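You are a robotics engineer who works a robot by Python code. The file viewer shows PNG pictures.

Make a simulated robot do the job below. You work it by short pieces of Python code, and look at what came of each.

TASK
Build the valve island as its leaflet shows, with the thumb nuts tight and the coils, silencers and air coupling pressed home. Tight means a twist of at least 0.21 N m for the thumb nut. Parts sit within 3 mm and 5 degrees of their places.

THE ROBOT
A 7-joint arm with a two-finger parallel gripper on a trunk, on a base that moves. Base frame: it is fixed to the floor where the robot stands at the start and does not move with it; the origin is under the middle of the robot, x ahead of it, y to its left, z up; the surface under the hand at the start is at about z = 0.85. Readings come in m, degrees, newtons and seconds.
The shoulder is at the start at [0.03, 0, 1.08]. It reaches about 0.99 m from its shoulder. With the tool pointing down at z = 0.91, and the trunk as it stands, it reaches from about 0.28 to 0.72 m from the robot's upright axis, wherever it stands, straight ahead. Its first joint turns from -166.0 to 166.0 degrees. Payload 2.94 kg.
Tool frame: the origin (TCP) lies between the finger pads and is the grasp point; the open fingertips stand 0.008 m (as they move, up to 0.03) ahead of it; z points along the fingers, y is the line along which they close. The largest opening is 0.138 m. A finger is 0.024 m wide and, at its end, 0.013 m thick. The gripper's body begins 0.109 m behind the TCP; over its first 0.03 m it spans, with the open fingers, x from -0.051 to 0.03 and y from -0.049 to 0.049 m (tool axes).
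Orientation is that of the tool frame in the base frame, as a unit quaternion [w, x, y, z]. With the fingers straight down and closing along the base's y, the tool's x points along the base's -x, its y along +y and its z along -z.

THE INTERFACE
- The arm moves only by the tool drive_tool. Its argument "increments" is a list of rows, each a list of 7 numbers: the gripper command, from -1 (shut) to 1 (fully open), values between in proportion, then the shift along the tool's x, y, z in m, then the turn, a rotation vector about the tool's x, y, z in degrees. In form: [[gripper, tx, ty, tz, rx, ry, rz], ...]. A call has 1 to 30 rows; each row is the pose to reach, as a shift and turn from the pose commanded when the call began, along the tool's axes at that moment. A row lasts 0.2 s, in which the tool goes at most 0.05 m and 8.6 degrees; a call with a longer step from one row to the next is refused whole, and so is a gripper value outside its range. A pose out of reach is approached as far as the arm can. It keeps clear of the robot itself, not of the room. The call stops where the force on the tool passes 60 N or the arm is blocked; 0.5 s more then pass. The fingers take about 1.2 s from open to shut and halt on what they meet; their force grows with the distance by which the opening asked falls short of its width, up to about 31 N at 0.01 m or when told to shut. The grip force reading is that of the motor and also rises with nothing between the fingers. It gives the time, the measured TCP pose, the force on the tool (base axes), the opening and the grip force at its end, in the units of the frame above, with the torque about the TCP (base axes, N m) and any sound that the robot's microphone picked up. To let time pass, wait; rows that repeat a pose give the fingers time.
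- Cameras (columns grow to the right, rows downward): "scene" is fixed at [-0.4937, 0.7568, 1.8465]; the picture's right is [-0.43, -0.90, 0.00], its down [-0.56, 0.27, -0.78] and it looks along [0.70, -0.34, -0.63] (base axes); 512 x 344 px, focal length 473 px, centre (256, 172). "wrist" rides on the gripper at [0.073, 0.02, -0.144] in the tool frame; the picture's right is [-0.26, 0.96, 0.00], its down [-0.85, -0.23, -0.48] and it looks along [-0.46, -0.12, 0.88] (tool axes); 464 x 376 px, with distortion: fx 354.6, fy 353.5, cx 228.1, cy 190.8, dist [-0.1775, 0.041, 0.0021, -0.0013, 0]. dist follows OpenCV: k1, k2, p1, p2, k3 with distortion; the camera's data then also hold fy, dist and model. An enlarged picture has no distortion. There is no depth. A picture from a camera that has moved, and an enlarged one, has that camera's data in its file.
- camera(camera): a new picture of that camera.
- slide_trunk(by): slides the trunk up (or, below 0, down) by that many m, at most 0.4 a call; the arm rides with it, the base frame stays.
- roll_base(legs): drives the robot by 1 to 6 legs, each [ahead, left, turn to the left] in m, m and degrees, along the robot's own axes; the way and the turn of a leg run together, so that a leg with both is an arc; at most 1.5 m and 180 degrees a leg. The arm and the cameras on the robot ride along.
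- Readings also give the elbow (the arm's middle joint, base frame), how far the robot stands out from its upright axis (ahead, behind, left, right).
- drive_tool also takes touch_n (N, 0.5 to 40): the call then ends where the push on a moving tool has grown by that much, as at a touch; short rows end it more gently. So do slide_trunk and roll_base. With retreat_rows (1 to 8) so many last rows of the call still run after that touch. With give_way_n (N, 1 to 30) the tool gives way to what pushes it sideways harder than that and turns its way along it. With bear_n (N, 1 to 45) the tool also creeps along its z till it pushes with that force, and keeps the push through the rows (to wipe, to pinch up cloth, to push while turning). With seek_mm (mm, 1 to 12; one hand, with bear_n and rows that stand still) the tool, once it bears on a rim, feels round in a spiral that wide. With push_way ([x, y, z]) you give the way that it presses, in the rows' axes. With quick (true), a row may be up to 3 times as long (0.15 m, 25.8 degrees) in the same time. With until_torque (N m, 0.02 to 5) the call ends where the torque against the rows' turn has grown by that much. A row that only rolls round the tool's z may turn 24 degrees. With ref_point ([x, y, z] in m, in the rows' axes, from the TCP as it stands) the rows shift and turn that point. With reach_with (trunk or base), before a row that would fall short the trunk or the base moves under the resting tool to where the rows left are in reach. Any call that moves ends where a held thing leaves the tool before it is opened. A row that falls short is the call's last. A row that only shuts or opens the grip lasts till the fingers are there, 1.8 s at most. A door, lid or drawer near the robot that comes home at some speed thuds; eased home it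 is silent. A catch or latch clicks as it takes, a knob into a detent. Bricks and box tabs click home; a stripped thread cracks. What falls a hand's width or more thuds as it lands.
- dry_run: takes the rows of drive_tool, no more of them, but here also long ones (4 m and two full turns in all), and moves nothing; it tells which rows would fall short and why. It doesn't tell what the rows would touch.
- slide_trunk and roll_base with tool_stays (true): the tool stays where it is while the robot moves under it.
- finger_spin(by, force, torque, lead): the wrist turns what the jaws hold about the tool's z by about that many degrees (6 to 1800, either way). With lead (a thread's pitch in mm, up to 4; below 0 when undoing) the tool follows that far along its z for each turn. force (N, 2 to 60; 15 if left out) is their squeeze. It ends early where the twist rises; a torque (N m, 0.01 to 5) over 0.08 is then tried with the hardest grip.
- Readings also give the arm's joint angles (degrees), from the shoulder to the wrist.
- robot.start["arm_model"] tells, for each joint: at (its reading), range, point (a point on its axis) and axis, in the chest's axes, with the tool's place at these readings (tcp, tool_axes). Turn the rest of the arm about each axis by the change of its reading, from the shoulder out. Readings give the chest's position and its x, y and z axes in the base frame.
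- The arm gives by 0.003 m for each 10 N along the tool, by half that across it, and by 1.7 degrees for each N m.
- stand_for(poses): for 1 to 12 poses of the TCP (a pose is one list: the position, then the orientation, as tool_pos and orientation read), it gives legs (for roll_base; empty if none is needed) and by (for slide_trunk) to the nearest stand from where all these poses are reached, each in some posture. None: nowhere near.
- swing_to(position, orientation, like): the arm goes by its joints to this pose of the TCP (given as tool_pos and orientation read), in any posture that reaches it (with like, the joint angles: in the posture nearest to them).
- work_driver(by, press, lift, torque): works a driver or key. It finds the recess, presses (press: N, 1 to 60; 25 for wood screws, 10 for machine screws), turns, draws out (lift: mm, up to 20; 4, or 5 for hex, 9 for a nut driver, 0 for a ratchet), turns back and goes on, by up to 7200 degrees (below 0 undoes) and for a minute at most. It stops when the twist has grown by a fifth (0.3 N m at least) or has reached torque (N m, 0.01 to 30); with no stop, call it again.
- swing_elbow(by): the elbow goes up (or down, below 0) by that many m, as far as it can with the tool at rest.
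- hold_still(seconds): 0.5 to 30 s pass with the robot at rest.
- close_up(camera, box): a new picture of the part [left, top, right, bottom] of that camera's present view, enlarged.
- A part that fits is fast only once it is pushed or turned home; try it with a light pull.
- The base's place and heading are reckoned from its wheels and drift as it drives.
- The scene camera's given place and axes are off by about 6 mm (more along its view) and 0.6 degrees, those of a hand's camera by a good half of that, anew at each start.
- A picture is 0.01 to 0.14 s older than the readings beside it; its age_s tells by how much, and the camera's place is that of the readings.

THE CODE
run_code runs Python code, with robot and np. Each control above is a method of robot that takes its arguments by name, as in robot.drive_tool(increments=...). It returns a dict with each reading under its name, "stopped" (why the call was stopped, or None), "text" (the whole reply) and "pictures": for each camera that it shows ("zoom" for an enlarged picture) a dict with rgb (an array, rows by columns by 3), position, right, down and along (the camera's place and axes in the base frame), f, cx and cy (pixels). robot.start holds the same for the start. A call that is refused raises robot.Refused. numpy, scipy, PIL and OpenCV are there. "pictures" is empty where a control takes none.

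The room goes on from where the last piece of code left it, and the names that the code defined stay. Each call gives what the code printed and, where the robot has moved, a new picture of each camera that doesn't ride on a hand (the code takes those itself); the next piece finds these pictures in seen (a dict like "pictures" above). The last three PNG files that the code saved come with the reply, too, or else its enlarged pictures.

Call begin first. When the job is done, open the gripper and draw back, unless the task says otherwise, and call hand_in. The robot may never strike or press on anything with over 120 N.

Request:
begin()

```text
The code runs in /workdir/runs/start0.
time_s: 0.0
tool_pos: [0.2284, 0.3945, 1.1463]
orientation: [0.001, -0.003, 1.0, 0.0]
wrist_force: [0.2, 0.1, 0.5]
wrist_torque: [0.04, -0.01, 0.03]
gripper_width: 0.138
grasp_force: 0.1
joint angles: [-64.0, 8.9, -0.8, 88.8, 0.1, 82.2, 63.0]
elbow: [0.0715, 0.0795, 1.426]
trunk travel left (down, up): [-0.3, 0.154]
robot x, y, heading: [0.0012, -0.0007, -0.0]
stands out: [0.283, 0.283, 0.487, 0.283]
chest position: [0.0002, -0.0, 1.0803]
chest axes: [[1.0, 0.0, 0.0], [0.0, 1.0, 0.0], [0.0, 0.0, 1.0]]
at 0 s; pictures: scene
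```

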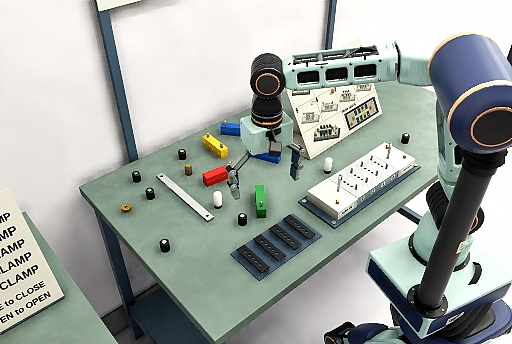

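```python
from PIL import Image
print(robot.start.keys())
print(robot.start['arm_model'])
def save(p,name): Image.fromarray(p['rgb']).save(name)
r=robot.close_up(camera='scene',box=[280,70,400,170]); print(r['text']); save(r['pictures']['zoom'],'a.png'); print(r['pictures']['zoom']['rgb'].shape)
r=robot.close_up(camera='scene',box=[100,100,300,260]); save(r['pictures']['zoom'],'b.png')
r=robot.camera(camera='wrist'); save(r['pictures']['wrist'],'c.png'); print({k:v for k,v in r['pictures']['wrist'].items() if k!='rgb'})
```

```text
dict_keys(['stopped', 'text', 'time_s', 'tool_pos', 'orientation', 'wrist_force', 'wrist_torque', 'gripper_width', 'grasp_force', 'joint angles', 'elbow', 'trunk travel left (down, up)', 'robot x, y, heading', 'stands out', 'chest position', 'chest axes', 'pictures', 'arm_model'])
{'at': [-63.97, 8.89, -0.77, 88.77, 0.13, 82.23, 63.02], 'range': [[-164.0, 164.0], [-84.0, 118.0], [-147.0, 147.0], [2.0, 147.0], [-164.0, 164.0], [-115.0, 115.0], [-172.0, 172.0]], 'point': [[0.03, 0.0, -0.14], [0.03, 0.0, 0.0], [0.0373, 0.015, 0.1067], [0.0696, 0.0801, 0.3504], [0.1217, 0.1833, 0.3694], [0.2281, 0.3938, 0.3377], [0.2281, 0.394, 0.2677]], 'axis': [[0.0, 0.0, -1.0], [-0.8986, 0.4388, 0.0], [0.0678, 0.1388, 0.988], [-0.8927, 0.4507, -0.0021], [0.4469, 0.8846, -0.1332], [-0.8925, 0.451, 0.0002], [0.0008, 0.002, -1.0]], 'slides': [False, False, False, False, False, False, False], 'tcp': [0.2283, 0.3944, 0.0657], 'tool_axes': [[-1.0, -0.0031, -0.0008], [-0.0031, 1.0, 0.002], [0.0008, 0.002, -1.0]]}
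3.44 times; it has an f, cx and cy of its own
(344, 512, 3)
{'position': array([0.156 , 0.4119, 1.2889]), 'right': array([0.2587, 0.966 , 0.0037]), 'down': array([ 0.8491, -0.2293,  0.4758]), 'along': array([ 0.4604, -0.1199, -0.8796]), 'f': 354.6, 'cx': 228.1, 'cy': 190.8, 'fy': 353.5, 'dist': array([-0.1775,  0.041 ,  0.0021, -0.0013,  0.    ]), 'model': 'radial', 'age_s': 0.028}
at 0 s; pictures: a.png, b.png, c.png
```

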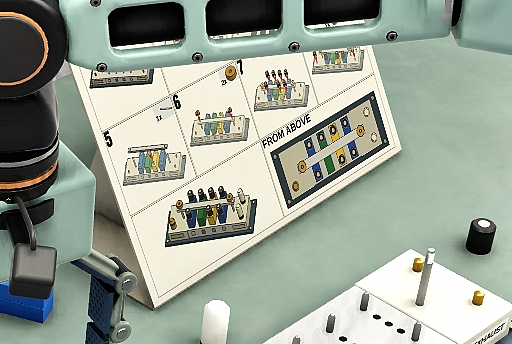

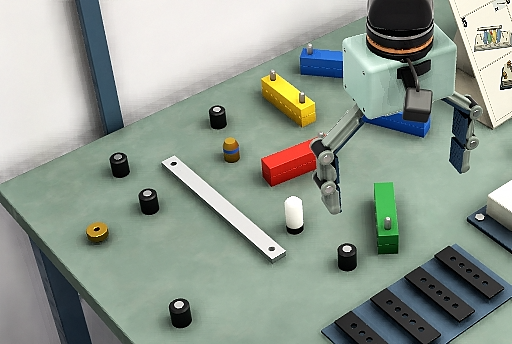

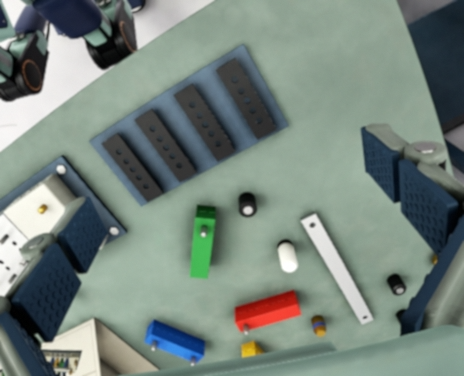

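```python
import cv2, time
from scipy.spatial.transform import Rotation as Rot
def ray(p,u,v):
    if 'dist' in p and p.get('dist') is not None:
        K=np.array([[p['f'],0,p['cx']],[0,p.get('fy',p['f']),p['cy']],[0,0,1]])
        x,y=cv2.undistortPointsIter(np.array([[[u,v]]],float),K,np.array(p['dist'],float),None,None,(3,50,1e-9))[0,0]
    else:
        x,y=(u-p['cx'])/p['f'],(v-p['cy'])/p.get('fy',p['f'])
    d=np.array(p['along'])+x*np.array(p['right'])+y*np.array(p['down'])
    return np.array(p['position']),d/np.linalg.norm(d)
def onz(p,u,v,z):
    o,d=ray(p,u,v); return o+d*(z-o[2])/d[2]
def proj(p,X):
    X=np.atleast_2d(np.array(X,float))-np.array(p['position'])
    z=X@np.array(p['along']); x=X@np.array(p['right'])/z; y=X@np.array(p['down'])/z
    if 'dist' in p and p.get('dist') is not None:
        k1,k2,p1,p2,k3=p['dist']; r2=x*x+y*y; f=1+k1*r2+k2*r2*r2+k3*r2**3
        x,y=x*f+2*p1*x*y+p2*(r2+2*x*x), y*f+p1*(r2+2*y*y)+2*p2*x*y
    return np.stack([x*p['f']+p['cx'],y*p.get('fy',p['f'])+p['cy']],1)
S=robot.start['pictures']['scene']; print({k:v for k,v in S.items() if k!='rgb'})
np.set_printoptions(precision=4,suppress=True,linewidth=160)
for n,(u,v) in dict(tblFL=(215,343),tblBL=(79,186),tblBR=(364,45),tblFR=(437,188),man1=(298,202),man2=(335,229),man3=(420,168),leafL=(310,160),leafR=(382,114),green=(261,205),red=(215,180),yel=(215,150),bar=(185,198),nut=(126,209),coil=(165,248),coilR=(405,141),tray=(275,245)).items():
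    print(n,onz(S,u,v,0.85))
r=robot.close_up(camera='scene',box=[290,120,440,240]); save(r['pictures']['zoom'],'a.png')
r=robot.close_up(camera='scene',box=[0,170,120,344]); save(r['pictures']['zoom'],'b.png')
r=robot.close_up(camera='scene',box=[335,85,390,140]); save(r['pictures']['zoom'],'c.png')
```

```text
{'position': array([-0.4937,  0.7568,  1.8465]), 'right': array([-0.4328, -0.9015,  0.    ]), 'down': array([-0.5643,  0.2709, -0.7799]), 'along': array([ 0.703 , -0.3376, -0.6259]), 'f': 472.6, 'cx': 256.0, 'cy': 172.0, 'age_s': 0.062}
tblFL [0.0949 0.5797 0.85  ]
tblBL [0.8089 0.7692 0.85  ]
tblBR [ 1.3152 -0.7186  0.85  ]
tblFR [ 0.2978 -0.2724  0.85  ]
man1 [0.4339 0.1659 0.85  ]
man2 [0.285  0.1262 0.85  ]
man3 [ 0.4035 -0.2935  0.85  ]
leafL [0.6044 0.0211 0.85  ]
leafR [ 0.7409 -0.392   0.85  ]
green [0.4715 0.2761 0.85  ]
red [0.6461 0.3595 0.85  ]
yel [0.8023 0.2971 0.85  ]
bar [0.6044 0.4778 0.85  ]
nut [0.6347 0.6576 0.85  ]
coil [0.4289 0.597  0.85  ]
coilR [ 0.5528 -0.3521  0.85  ]
tray [0.3053 0.3135 0.85  ]
at 0 s; pictures: a.png, b.png, c.png
```

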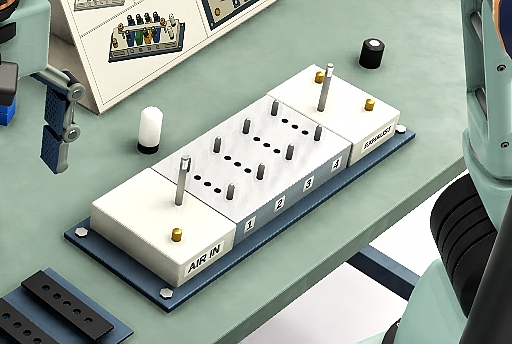

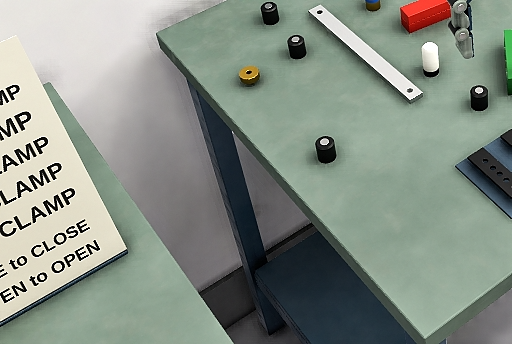

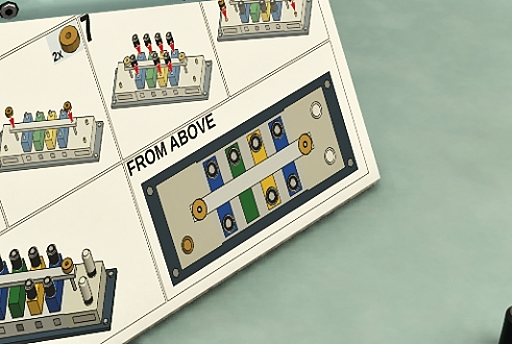

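```python
from scipy.spatial.transform import Slerp
st=dict(robot.start); G=[1.0]
def upd(r):
    for k,v in r.items():
        if k!='pictures': st[k]=v
    return r
def q2R(q): return Rot.from_quat([q[1],q[2],q[3],q[0]]).as_matrix()
def R2q(R):
    q=Rot.from_matrix(R).as_quat(); return [q[3],q[0],q[1],q[2]]
def Rz(a): return Rot.from_euler('z',a,degrees=True).as_matrix()
def Ry(a): return Rot.from_euler('y',a,degrees=True).as_matrix()
def Rx(a): return Rot.from_euler('x',a,degrees=True).as_matrix()
def Rd(yaw,tilt=0): return Rz(yaw)@Ry(-tilt)@np.diag([-1.,1,-1])   # tilt>0: fingers lean forward
def P(): return np.array(st['tool_pos'],float)
def RR(): return q2R(st['orientation'])
def gw(w): return float(np.clip(2*w/0.138-1,-1,1))
def brief(r):
    R=RR(); yaw=np.degrees(np.arctan2(-R[0,1],R[1,1]))
    print('t',r.get('time_s'),'pos',P(),'yaw %.1f'%yaw,'z-ax',R[:,2],'F',r.get('wrist_force'),'T',r.get('wrist_torque'),'w',r.get('gripper_width'),'gf',r.get('grasp_force'),'STOP:' if r.get('stopped') else '',r.get('stopped') or '')
    for l in r['text'].split('\n'):
        if 'sound' in l.lower() or 'heard' in l.lower() or 'click' in l.lower() or 'thud' in l.lower(): print('   >>',l)
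def rows_to(pos,R,g,step=0.04,astep=7,p0=None,R0=None):
    p0=P() if p0 is None else p0; R0=RR() if R0 is None else R0
    d=R0.T@(np.array(pos,float)-p0); rv=Rot.from_matrix(R0.T@R).as_rotvec(degrees=True)
    n=int(max(1,np.ceil(np.linalg.norm(d)/step),np.ceil(np.linalg.norm(rv)/astep)))
    return [[g]+list(map(float,d*i/n))+list(map(float,rv*i/n)) for i in range(1,n+1)]
def goto(pos,R=None,g=None,step=0.04,astep=7,quiet=False,hold=0,**kw):
    R=RR() if R is None else R
    if g is not None: G[0]=g
    while True:
        rows=rows_to(pos,R,G[0],step,astep)
        last=len(rows)+hold<=30
        rows=(rows+[rows[-1]]*hold) if last else rows[:28]
        r=upd(robot.drive_tool(increments=rows,**kw))
        if last or r['stopped']: break
    if not quiet or r['stopped']: brief(r)
    return r
def wrist(name=None,rot=True,scale=2):
    p=robot.camera(camera='wrist')['pictures']['wrist']
    if name:
        im=Image.fromarray(p['rgb']).resize((464*scale,376*scale),Image.BICUBIC)
        im.save(name)
    return p
def zoom(box,name=None,cam='wrist',scale=2,rot=False):
    p=robot.close_up(camera=cam,box=[int(b) for b in box])['pictures']['zoom']
    if name:
        im=Image.fromarray(p['rgb']); im=im.resize((im.width*scale,im.height*scale),Image.BICUBIC)
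        if rot: im=im.rotate(180)
        im.save(name)
    return p
print(robot.dry_run(increments=rows_to([0.45,-0.2,1.15],Rd(20,25),1))['text'])
```

```text
every row is in reach
at 0 s; pictures: scene
```

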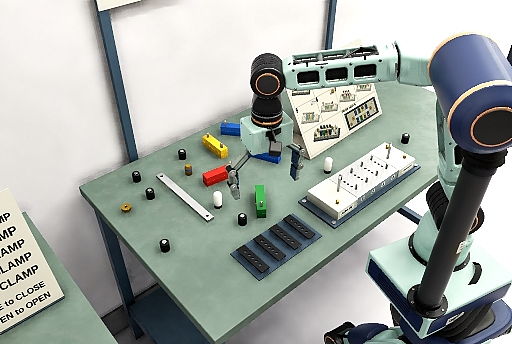

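```python
goto([0.45,0.1,1.15],Rd(10,10))
goto([0.48,-0.22,1.1],Rd(25,30))
print(st['joint angles'])
p=wrist('a.png')
```

```text
t 2.5 pos [0.449  0.0995 1.1466] yaw 10.2 z-ax [ 0.1692  0.033  -0.985 ] F [1.2, -0.4, -0.5] T [-0.01, -0.03, -0.02] w 0.138 gf 0.0  
t 4.8 pos [ 0.4786 -0.2205  1.1019] yaw 24.8 z-ax [ 0.4576  0.2111 -0.8637] F [-0.1, -0.5, 0.6] T [-0.03, 0.01, -0.02] w 0.138 gf 0.1  
[-6.8, 13.9, -55.2, 102.4, 44.5, 66.1, -88.8]
at 5 s; pictures: scene, a.png
```

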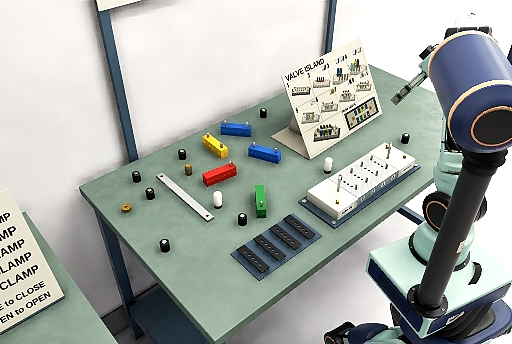

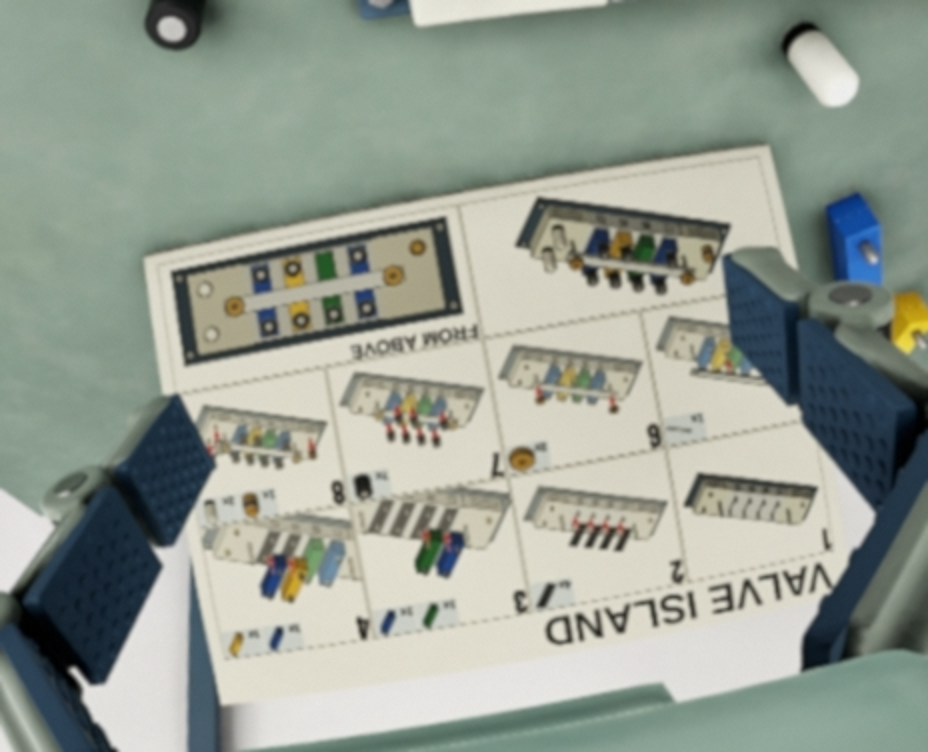

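```python
zoom([75,95,245,200],'a.png',rot=True)
zoom([245,80,375,165],'b.png',rot=True)
zoom([250,215,420,320],'c.png',rot=True)
```

```text
at 5 s; pictures: a.png, b.png, c.png
```

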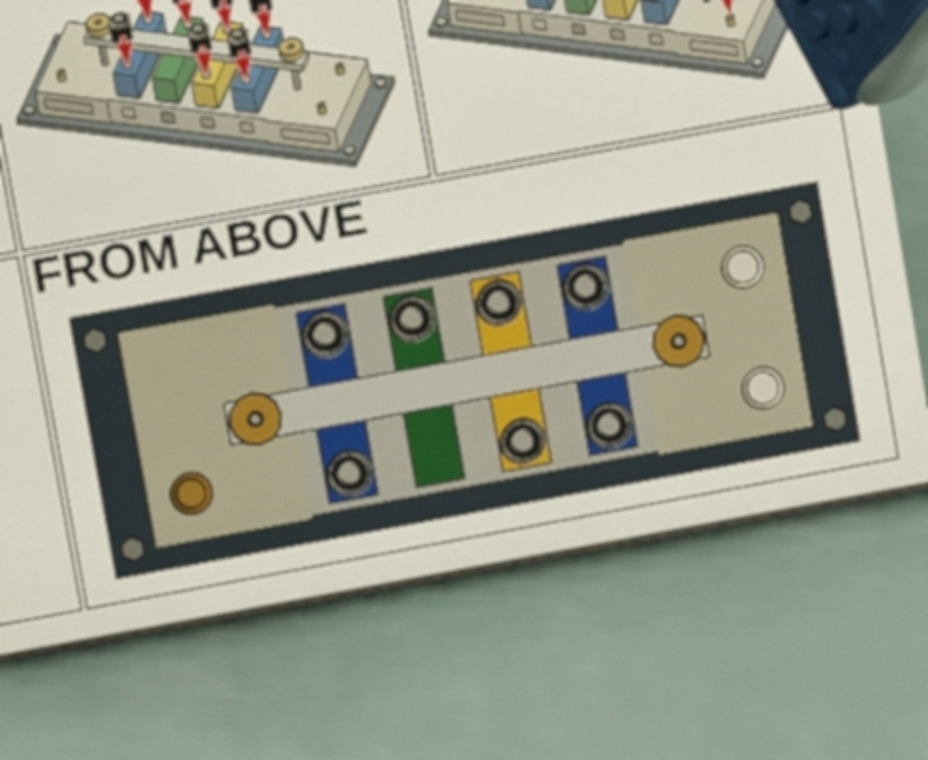

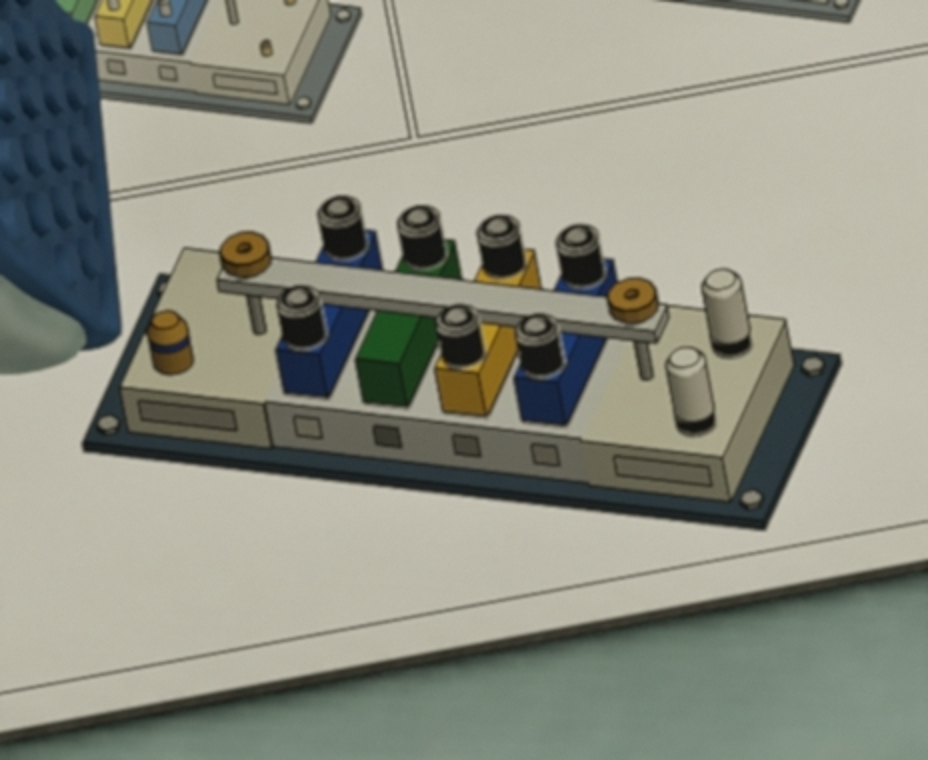

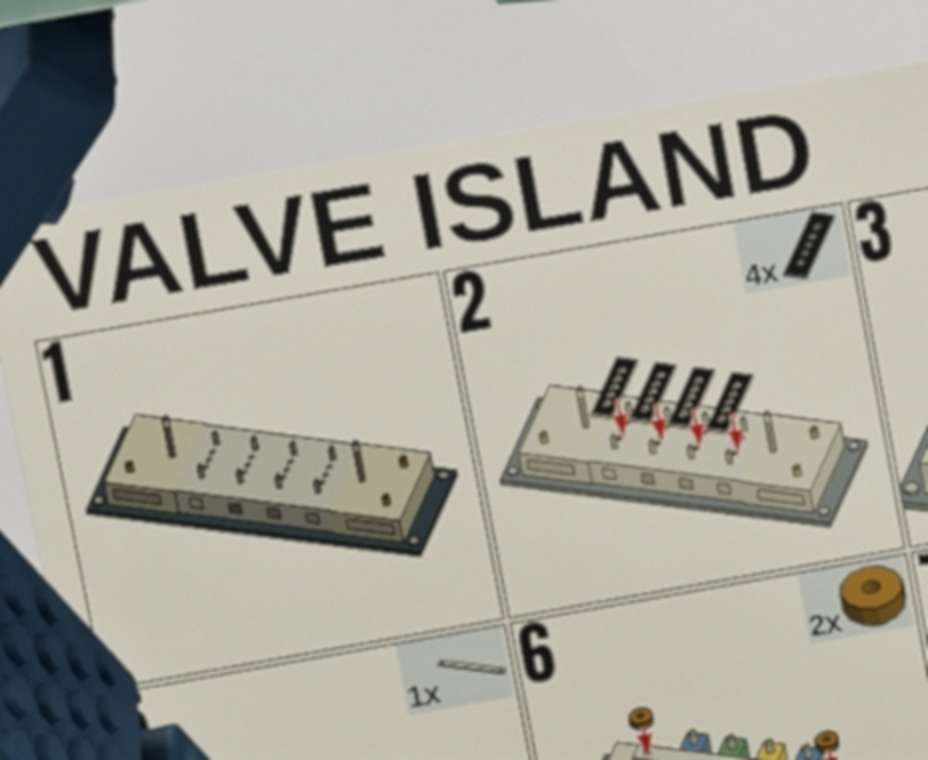

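```python
zoom([170,235,270,325],'a.png',rot=True)
zoom([90,245,190,335],'b.png',rot=True)
zoom([85,175,255,270],'c.png',rot=True)
```

```text
at 5 s; pictures: a.png, b.png, c.png
```

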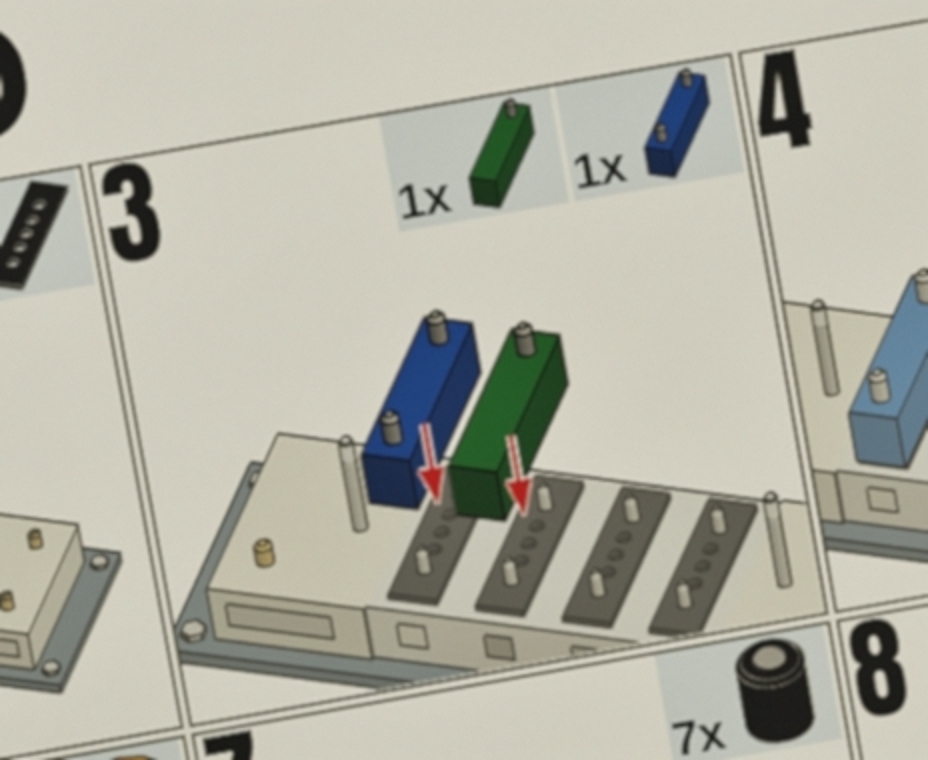

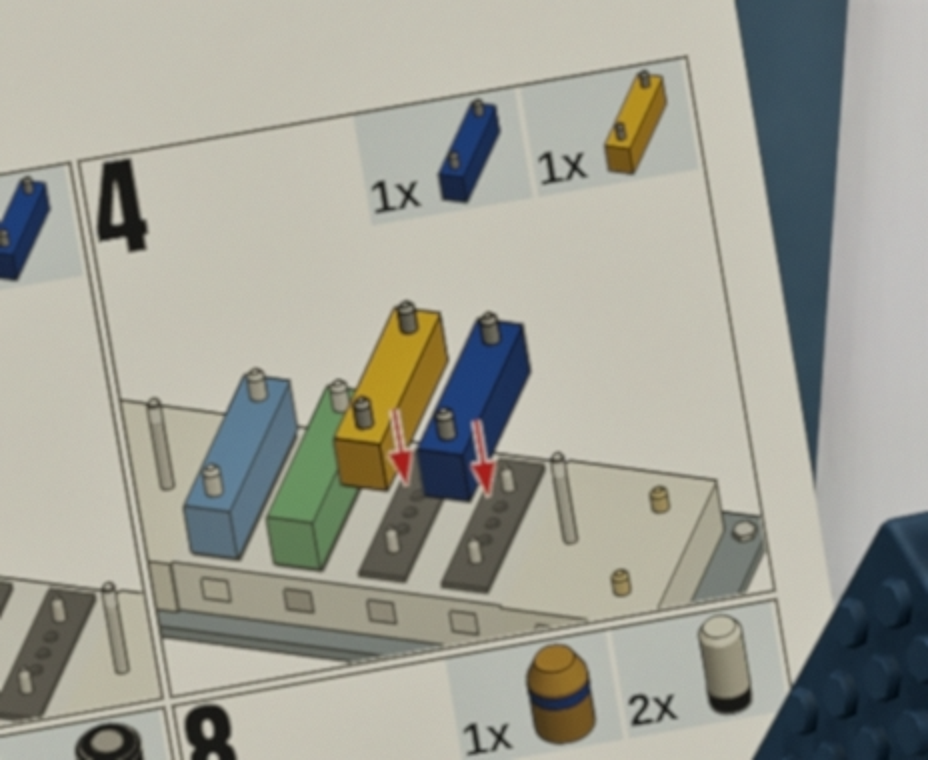

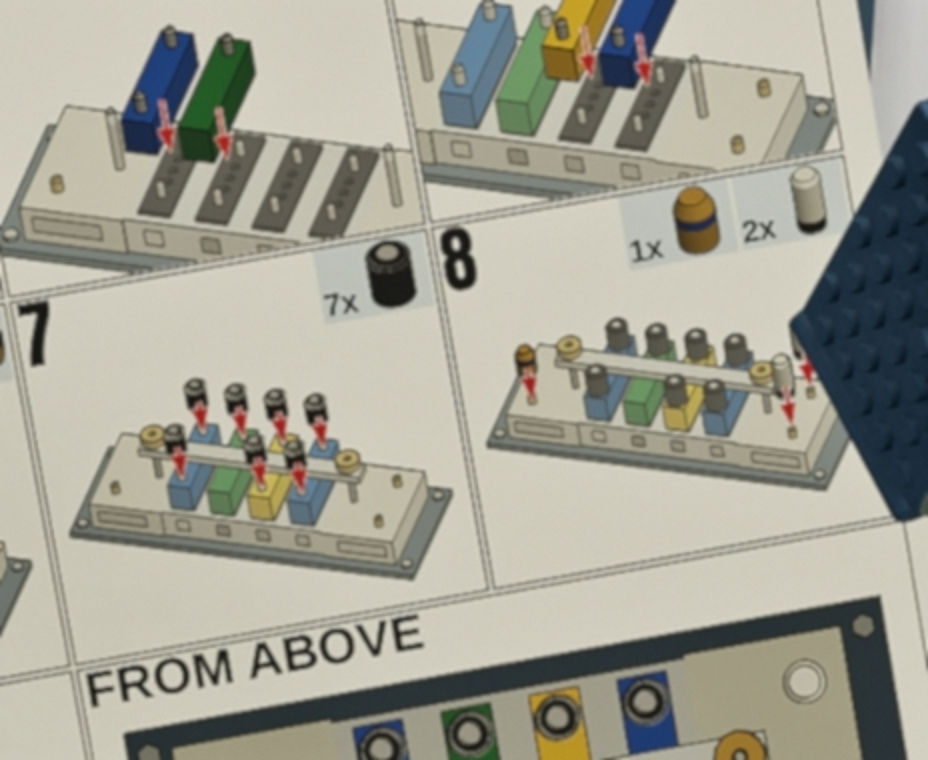

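```python
zoom([240,150,390,250],'a.png',rot=True)
zoom([340,80,480,200],'b.png',cam='scene')
zoom([100,95,300,260],'c.png',cam='scene')
```

```text
at 5 s; pictures: a.png, b.png, c.png
```

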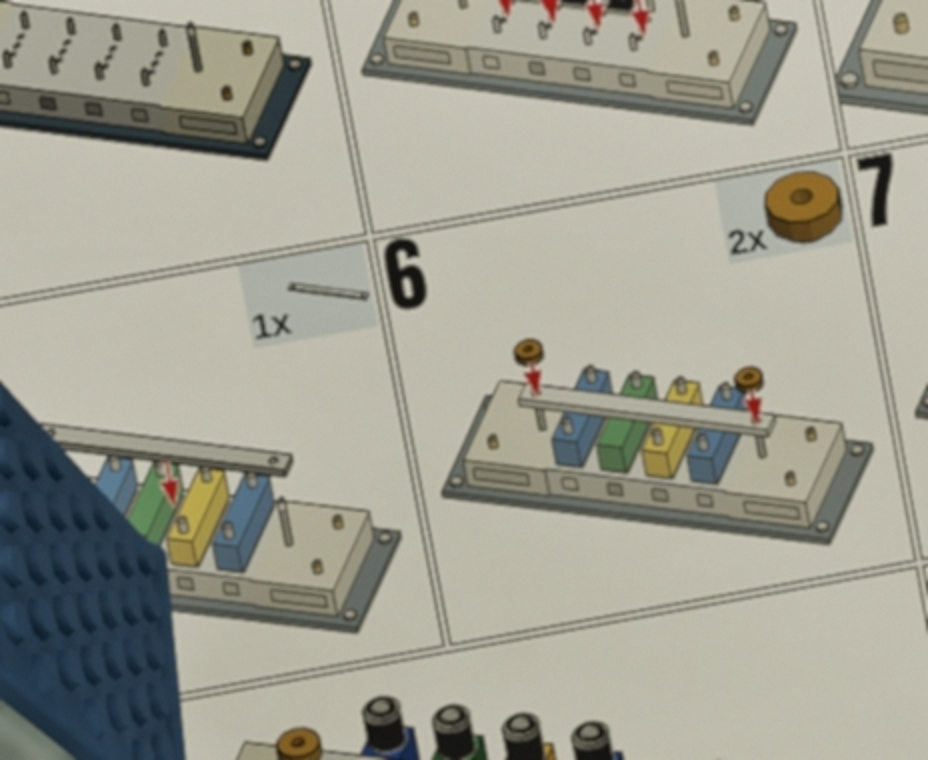

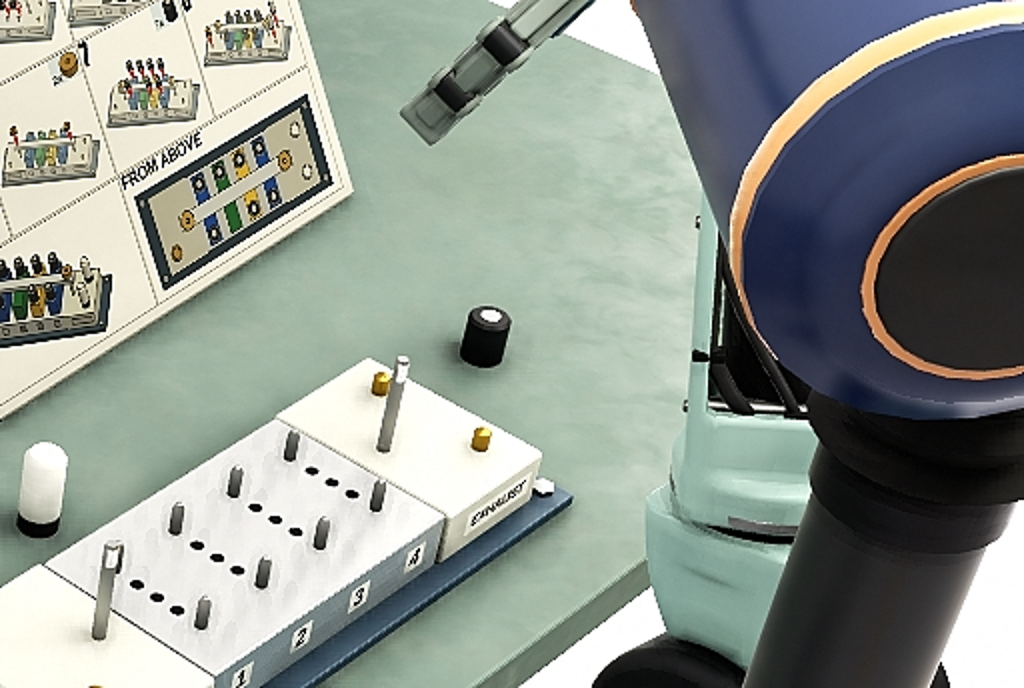

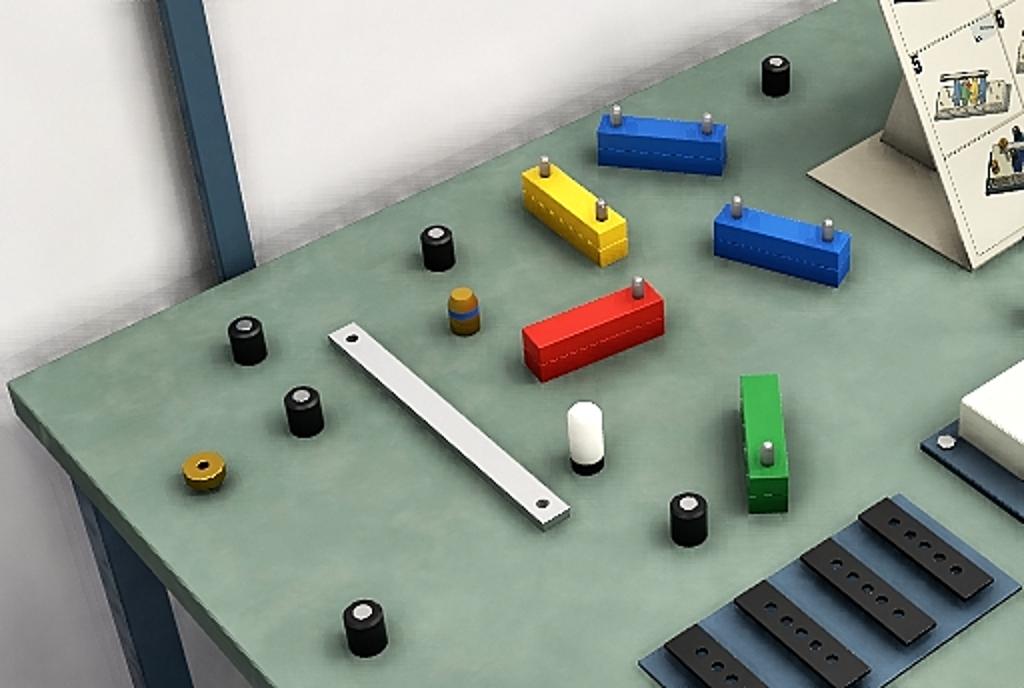

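```python
goto([0.42,-0.3,1.28],Rd(-10,0))
p1=wrist('a.png')
print(robot.dry_run(increments=rows_to([0.68,-0.38,1.3],Rd(15,5),1))['text'])
goto([0.68,-0.38,1.3],Rd(15,5))
p2=wrist('b.png'); print(st['joint angles'])
```

```text
t 6.7 pos [ 0.42   -0.3005  1.2804] yaw -10.3 z-ax [-0.0005 -0.006  -1.    ] F [-0.4, 0.0, -0.1] T [-0.01, -0.04, 0.02] w 0.138 gf 0.0  
would fall short: row 1, 2, 3, 4, 5, 6, 7 (row 1: joint 6 at its end (1 is at the shoulder); short by 0.011 m and 1.0 degrees; no clear posture reaches the last pose from here; it does with the base 0.141 m ahead and -0.141 to the left and the trunk moved by 0.15; with reach_with the robot looks for a place from which the rows are in reach)
t 8.3 pos [ 0.4467 -0.3085  1.2808] yaw -7.5 z-ax [ 0.0097 -0.0046 -0.9999] F [-0.9, 0.1, 0.4] T [-0.01, 0.0, 0.01] w 0.138 gf 0.0  
[36.2, 31.2, -0.6, 32.9, 0.4, 115.3, -29.2]
at 8 s; pictures: scene, a.png, b.png
```

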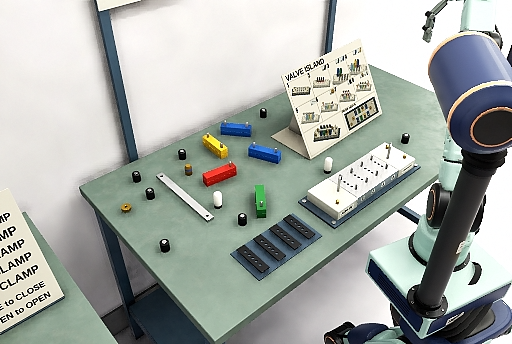

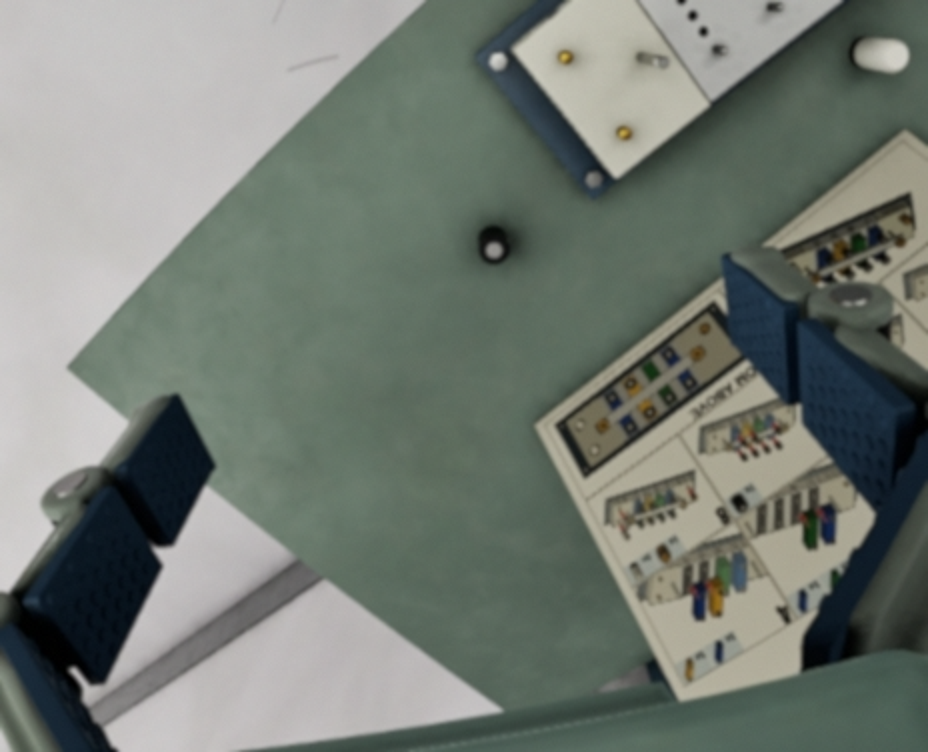

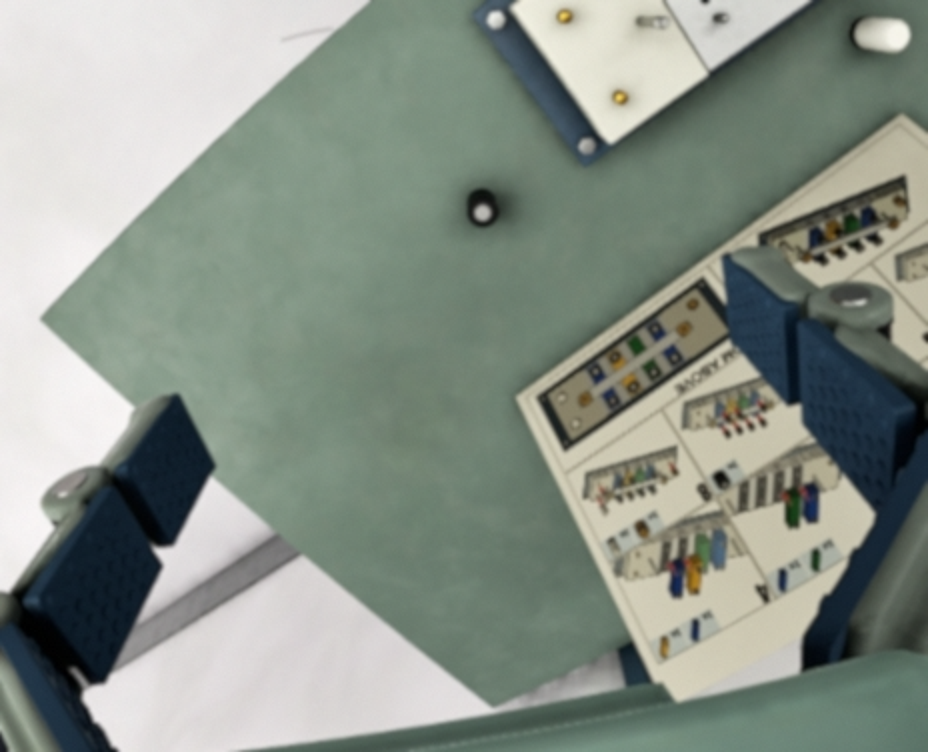

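```python
def can(pos,R):
    t=robot.dry_run(increments=rows_to(pos,R,G[0],step=0.08,astep=12))['text']
    ok=t.startswith('every row')
    if not ok: print('DRY:',t)
    return ok
def go(pos,R=None,**kw):
    R=RR() if R is None else R
    if not can(pos,R): raise RuntimeError('unreachable')
    return goto(pos,R,**kw)
go([0.42,-0.1,1.2],Rd(0,0))
go([0.45,0.2,1.2],Rd(-10,10))
go([0.7,0.22,1.2],Rd(-35,25))
p2=wrist('b.png'); print(st['joint angles'])
```

```text
t 10.0 pos [ 0.4182 -0.0982  1.1989] yaw -0.0 z-ax [ 0.002 -0.002 -1.   ] F [0.6, -0.1, -0.2] T [0.04, -0.02, 0.03] w 0.138 gf 0.1  
t 12.2 pos [0.4511 0.1995 1.2021] yaw -9.8 z-ax [ 0.1713 -0.0307 -0.9847] F [0.4, 0.5, -0.2] T [0.01, 0.04, 0.03] w 0.138 gf 0.0  
DRY: would fall short: row 4 (row 4: the arm is stretched; short by 0.037 m and 5.0 degrees; the last pose is in reach with the trunk moved by 0.1 m; with reach_with the robot looks for a place from which the rows are in reach)
Traceback (most recent call last):
  File "code9", line 13, in <module>
    go([0.7,0.22,1.2],Rd(-35,25))
    ~~^^^^^^^^^^^^^^^^^^^^^^^^^^^
  File "code9", line 9, in go
    if not can(pos,R): raise RuntimeError('unreachable')
                       ^^^^^^^^^^^^^^^^^^^^^^^^^^^^^^^^^
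RuntimeError: unreachable
at 12 s; pictures: scene
```

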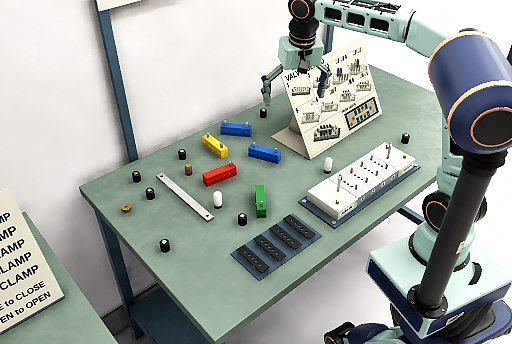

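```python
pa=wrist('a.png')
go([0.7,0.22,1.12],Rd(-35,25))
p2=wrist('b.png'); print(st['joint angles'])
```

```text
t 14.1 pos [0.6993 0.2198 1.1199] yaw -35.1 z-ax [ 0.343  -0.2435 -0.9072] F [0.1, 0.4, 0.7] T [0.02, -0.03, 0.02] w 0.138 gf 0.0  
[-22.0, 52.6, 16.7, 28.2, -35.8, 89.3, 63.2]
at 14 s; pictures: scene, a.png, b.png
```

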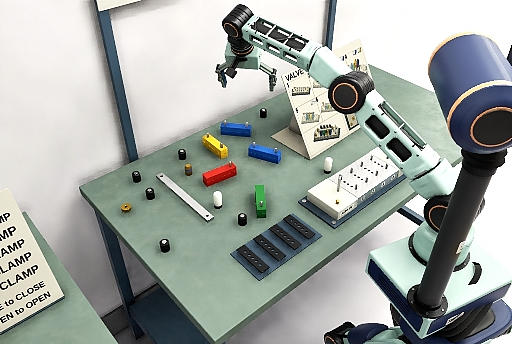

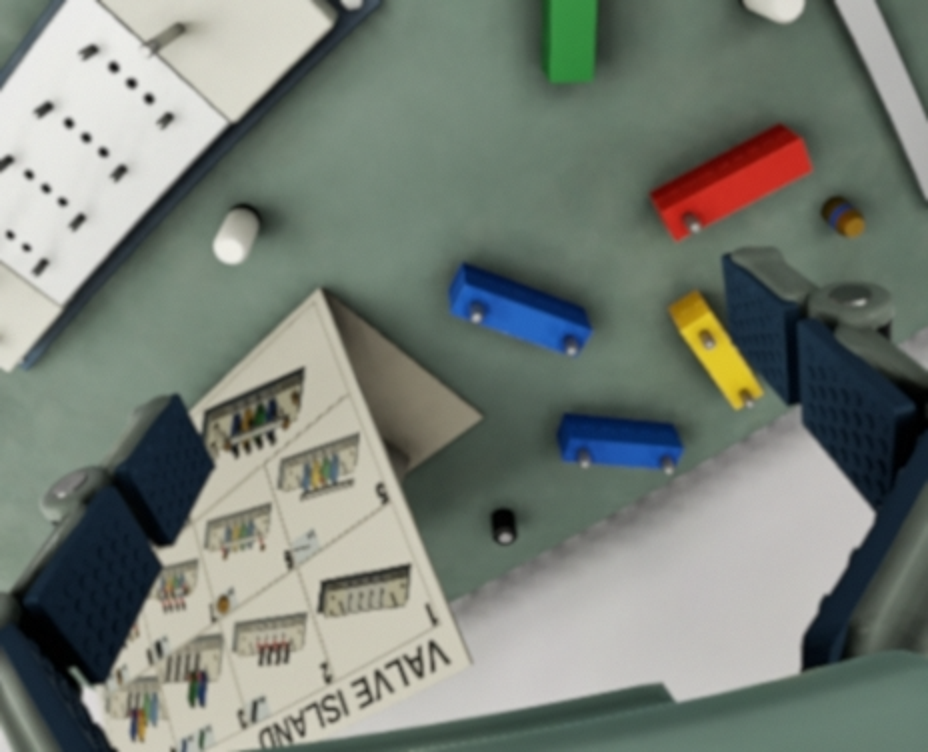

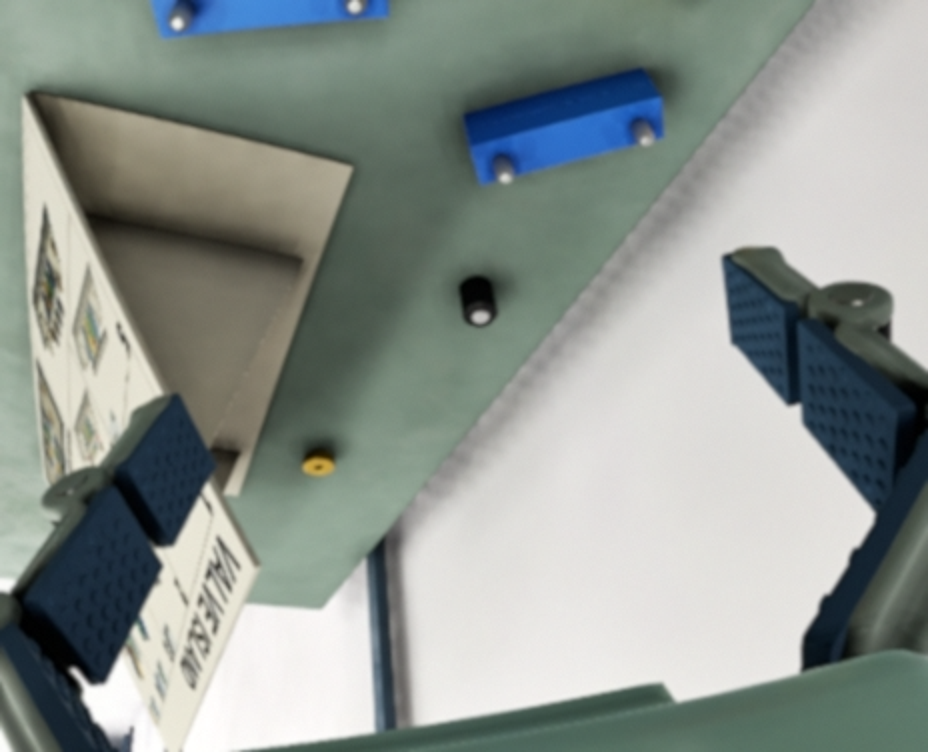

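```python
for n,(u,v) in dict(nut=(319,466),coil=(478,290),standBL=(353,167),standFL=(27,93),standBR=(240,495),tblBR=(323,607),tblB1=(815,0),tblB2=(500,395),blue=(565,110)).items(): print(n,onz(p2,u/2,v/2,0.85))
for n,(u,v) in dict(FR=(68,368),F1=(425,0),R1=(500,707),leafR=(535,425),leafL=(905,130),coil=(493,238)).items(): print(n,onz(p1,u/2,v/2,0.85))
def tri(obs):
    A=np.zeros((3,3));b=np.zeros(3)
    for p,u,v in obs:
        o,d=ray(p,u,v); M=np.eye(3)-np.outer(d,d); A+=M; b+=M@o
    X=np.linalg.solve(A,b)
    res=[np.linalg.norm(np.cross(X-ray(p,u,v)[0],ray(p,u,v)[1])) for p,u,v in obs]
    return X,np.array(res)
print('leaf top L',tri([(p2,260/2,568/2),(pa,472/2,663/2),(S,281,75)]))
print('leaf bot L',tri([(p2,27/2,93/2),(pa,321/2,289/2),(p1,905/2,130/2),(S,310,160)]))
print('stand BL',tri([(p2,353/2,167/2),(pa,484/2,417/2),(S,271,137)]))
zoom([400,150,512,344],'a.png',cam='scene')
zoom([300,220,512,344],'b.png',cam='scene')
```

```text
nut [ 0.9312 -0.2097  0.85  ]
coil [0.8964 0.0624 0.85  ]
standBL [0.7594 0.0976 0.85  ]
standFL [0.5776 0.0366 0.85  ]
standBR [ 0.8924 -0.3026  0.85  ]
tblBR [ 1.1447 -0.5411  0.85  ]
tblB1 [0.8944 0.3541 0.85  ]
tblB2 [ 1.0024 -0.0241  0.85  ]
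blue [0.8358 0.2068 0.85  ]
FR [ 0.4588 -0.7344  0.85  ]
F1 [ 0.3298 -0.2839  0.85  ]
R1 [ 1.0902 -0.5575  0.85  ]
leafR [ 0.7079 -0.355   0.85  ]
leafL [0.5756 0.0434 0.85  ]
coil [ 0.5223 -0.3159  0.85  ]
leaf top L (array([0.7199, 0.0889, 1.1209]), array([0.0058, 0.0093, 0.0151]))
leaf bot L (array([0.5769, 0.0415, 0.8628]), array([0.004 , 0.0057, 0.0067, 0.0105]))
stand BL (array([0.7445, 0.1087, 0.8785]), array([0.006 , 0.0063, 0.0083]))
at 14 s; pictures: a.png, b.png
```

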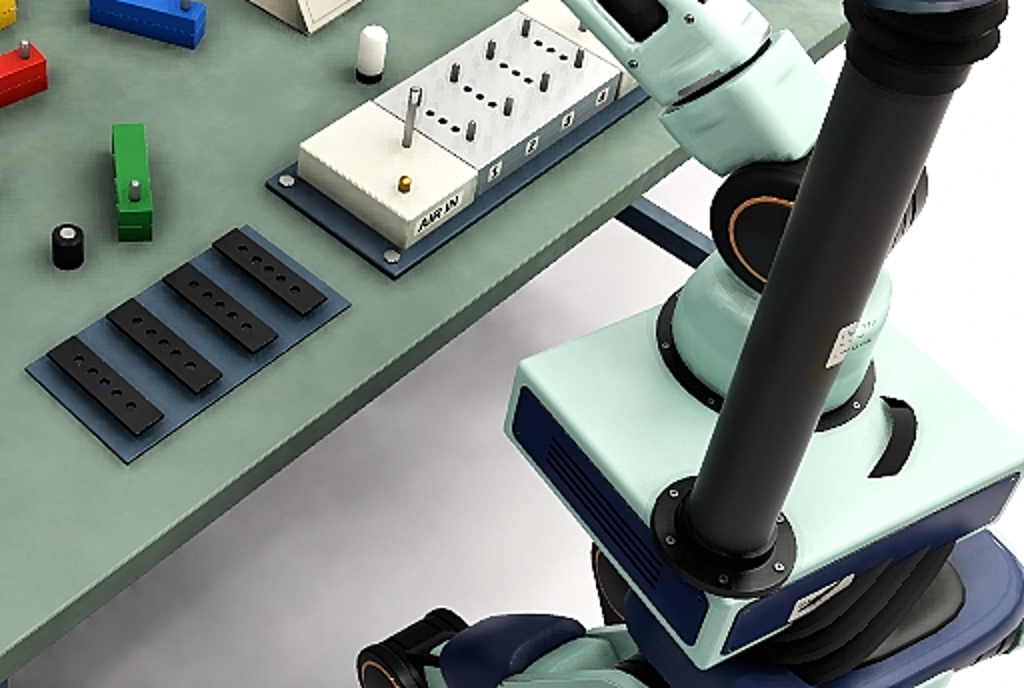

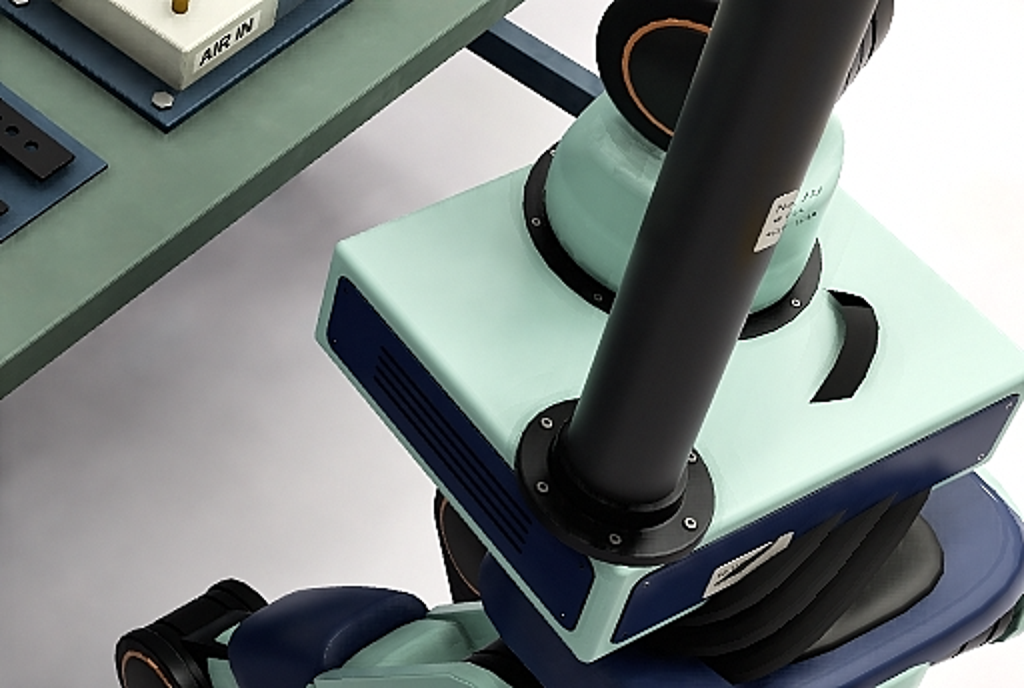

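```python
for z in (0.78,0.8,0.83): print(z,onz(S,369,250,z),onz(S,424,319,z))
go([0.45,0.2,1.12],Rd(0,5))
go([0.36,-0.04,1.05],Rd(15,0))
p=wrist('a.png'); print(st['joint angles'])
z=zoom([130,60,330,220],'b.png'); print({k:v for k,v in z.items() if k!='rgb'}); print({k:v for k,v in p.items() if k!='rgb'}); print(st['orientation'],st['tool_pos'])
```

```text
0.78 [0.222  0.0382 0.78  ] [-0.0349  0.0522  0.78  ]
0.8 [0.2085 0.0517 0.8   ] [-0.0435  0.0654  0.8   ]
0.83 [0.1884 0.0719 0.83  ] [-0.0564  0.0852  0.83  ]
t 15.9 pos [0.4508 0.2    1.1179] yaw -0.1 z-ax [ 0.0939  0.0079 -0.9956] F [0.3, -0.5, -1.5] T [-0.01, 0.05, 0.01] w 0.138 gf 0.0  
t 17.8 pos [ 0.3613 -0.0409  1.0538] yaw 15.4 z-ax [-0.004  -0.0005 -1.    ] F [-0.4, -0.2, 0.9] T [-0.01, -0.01, -0.01] w 0.138 gf 0.0  
[20.9, -5.2, 13.0, 119.8, 1.3, 65.4, -23.7]
{'position': array([ 0.2868, -0.0412,  1.1974]), 'right': array([-0.0008,  1.    ,  0.0012]), 'down': array([0.8812, 0.0002, 0.4727]), 'along': array([ 0.4727,  0.0014, -0.8812]), 'f': 788.8, 'cx': 226.8, 'cy': 309.6, 'age_s': 0.029}
{'position': array([ 0.2868, -0.0412,  1.1974]), 'right': array([-0.0008,  1.    ,  0.0012]), 'down': array([0.8812, 0.0002, 0.4727]), 'along': array([ 0.4727,  0.0014, -0.8812]), 'f': 354.6, 'cx': 228.1, 'cy': 190.8, 'fy': 353.5, 'dist': array([-0.1775,  0.041 ,  0.0021, -0.0013,  0.    ]), 'model': 'radial', 'age_s': 0.029}
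[-0.002, -0.134, 0.991, 0.0] [0.3613, -0.0409, 1.0538]
at 18 s; pictures: scene, a.png, b.png
```

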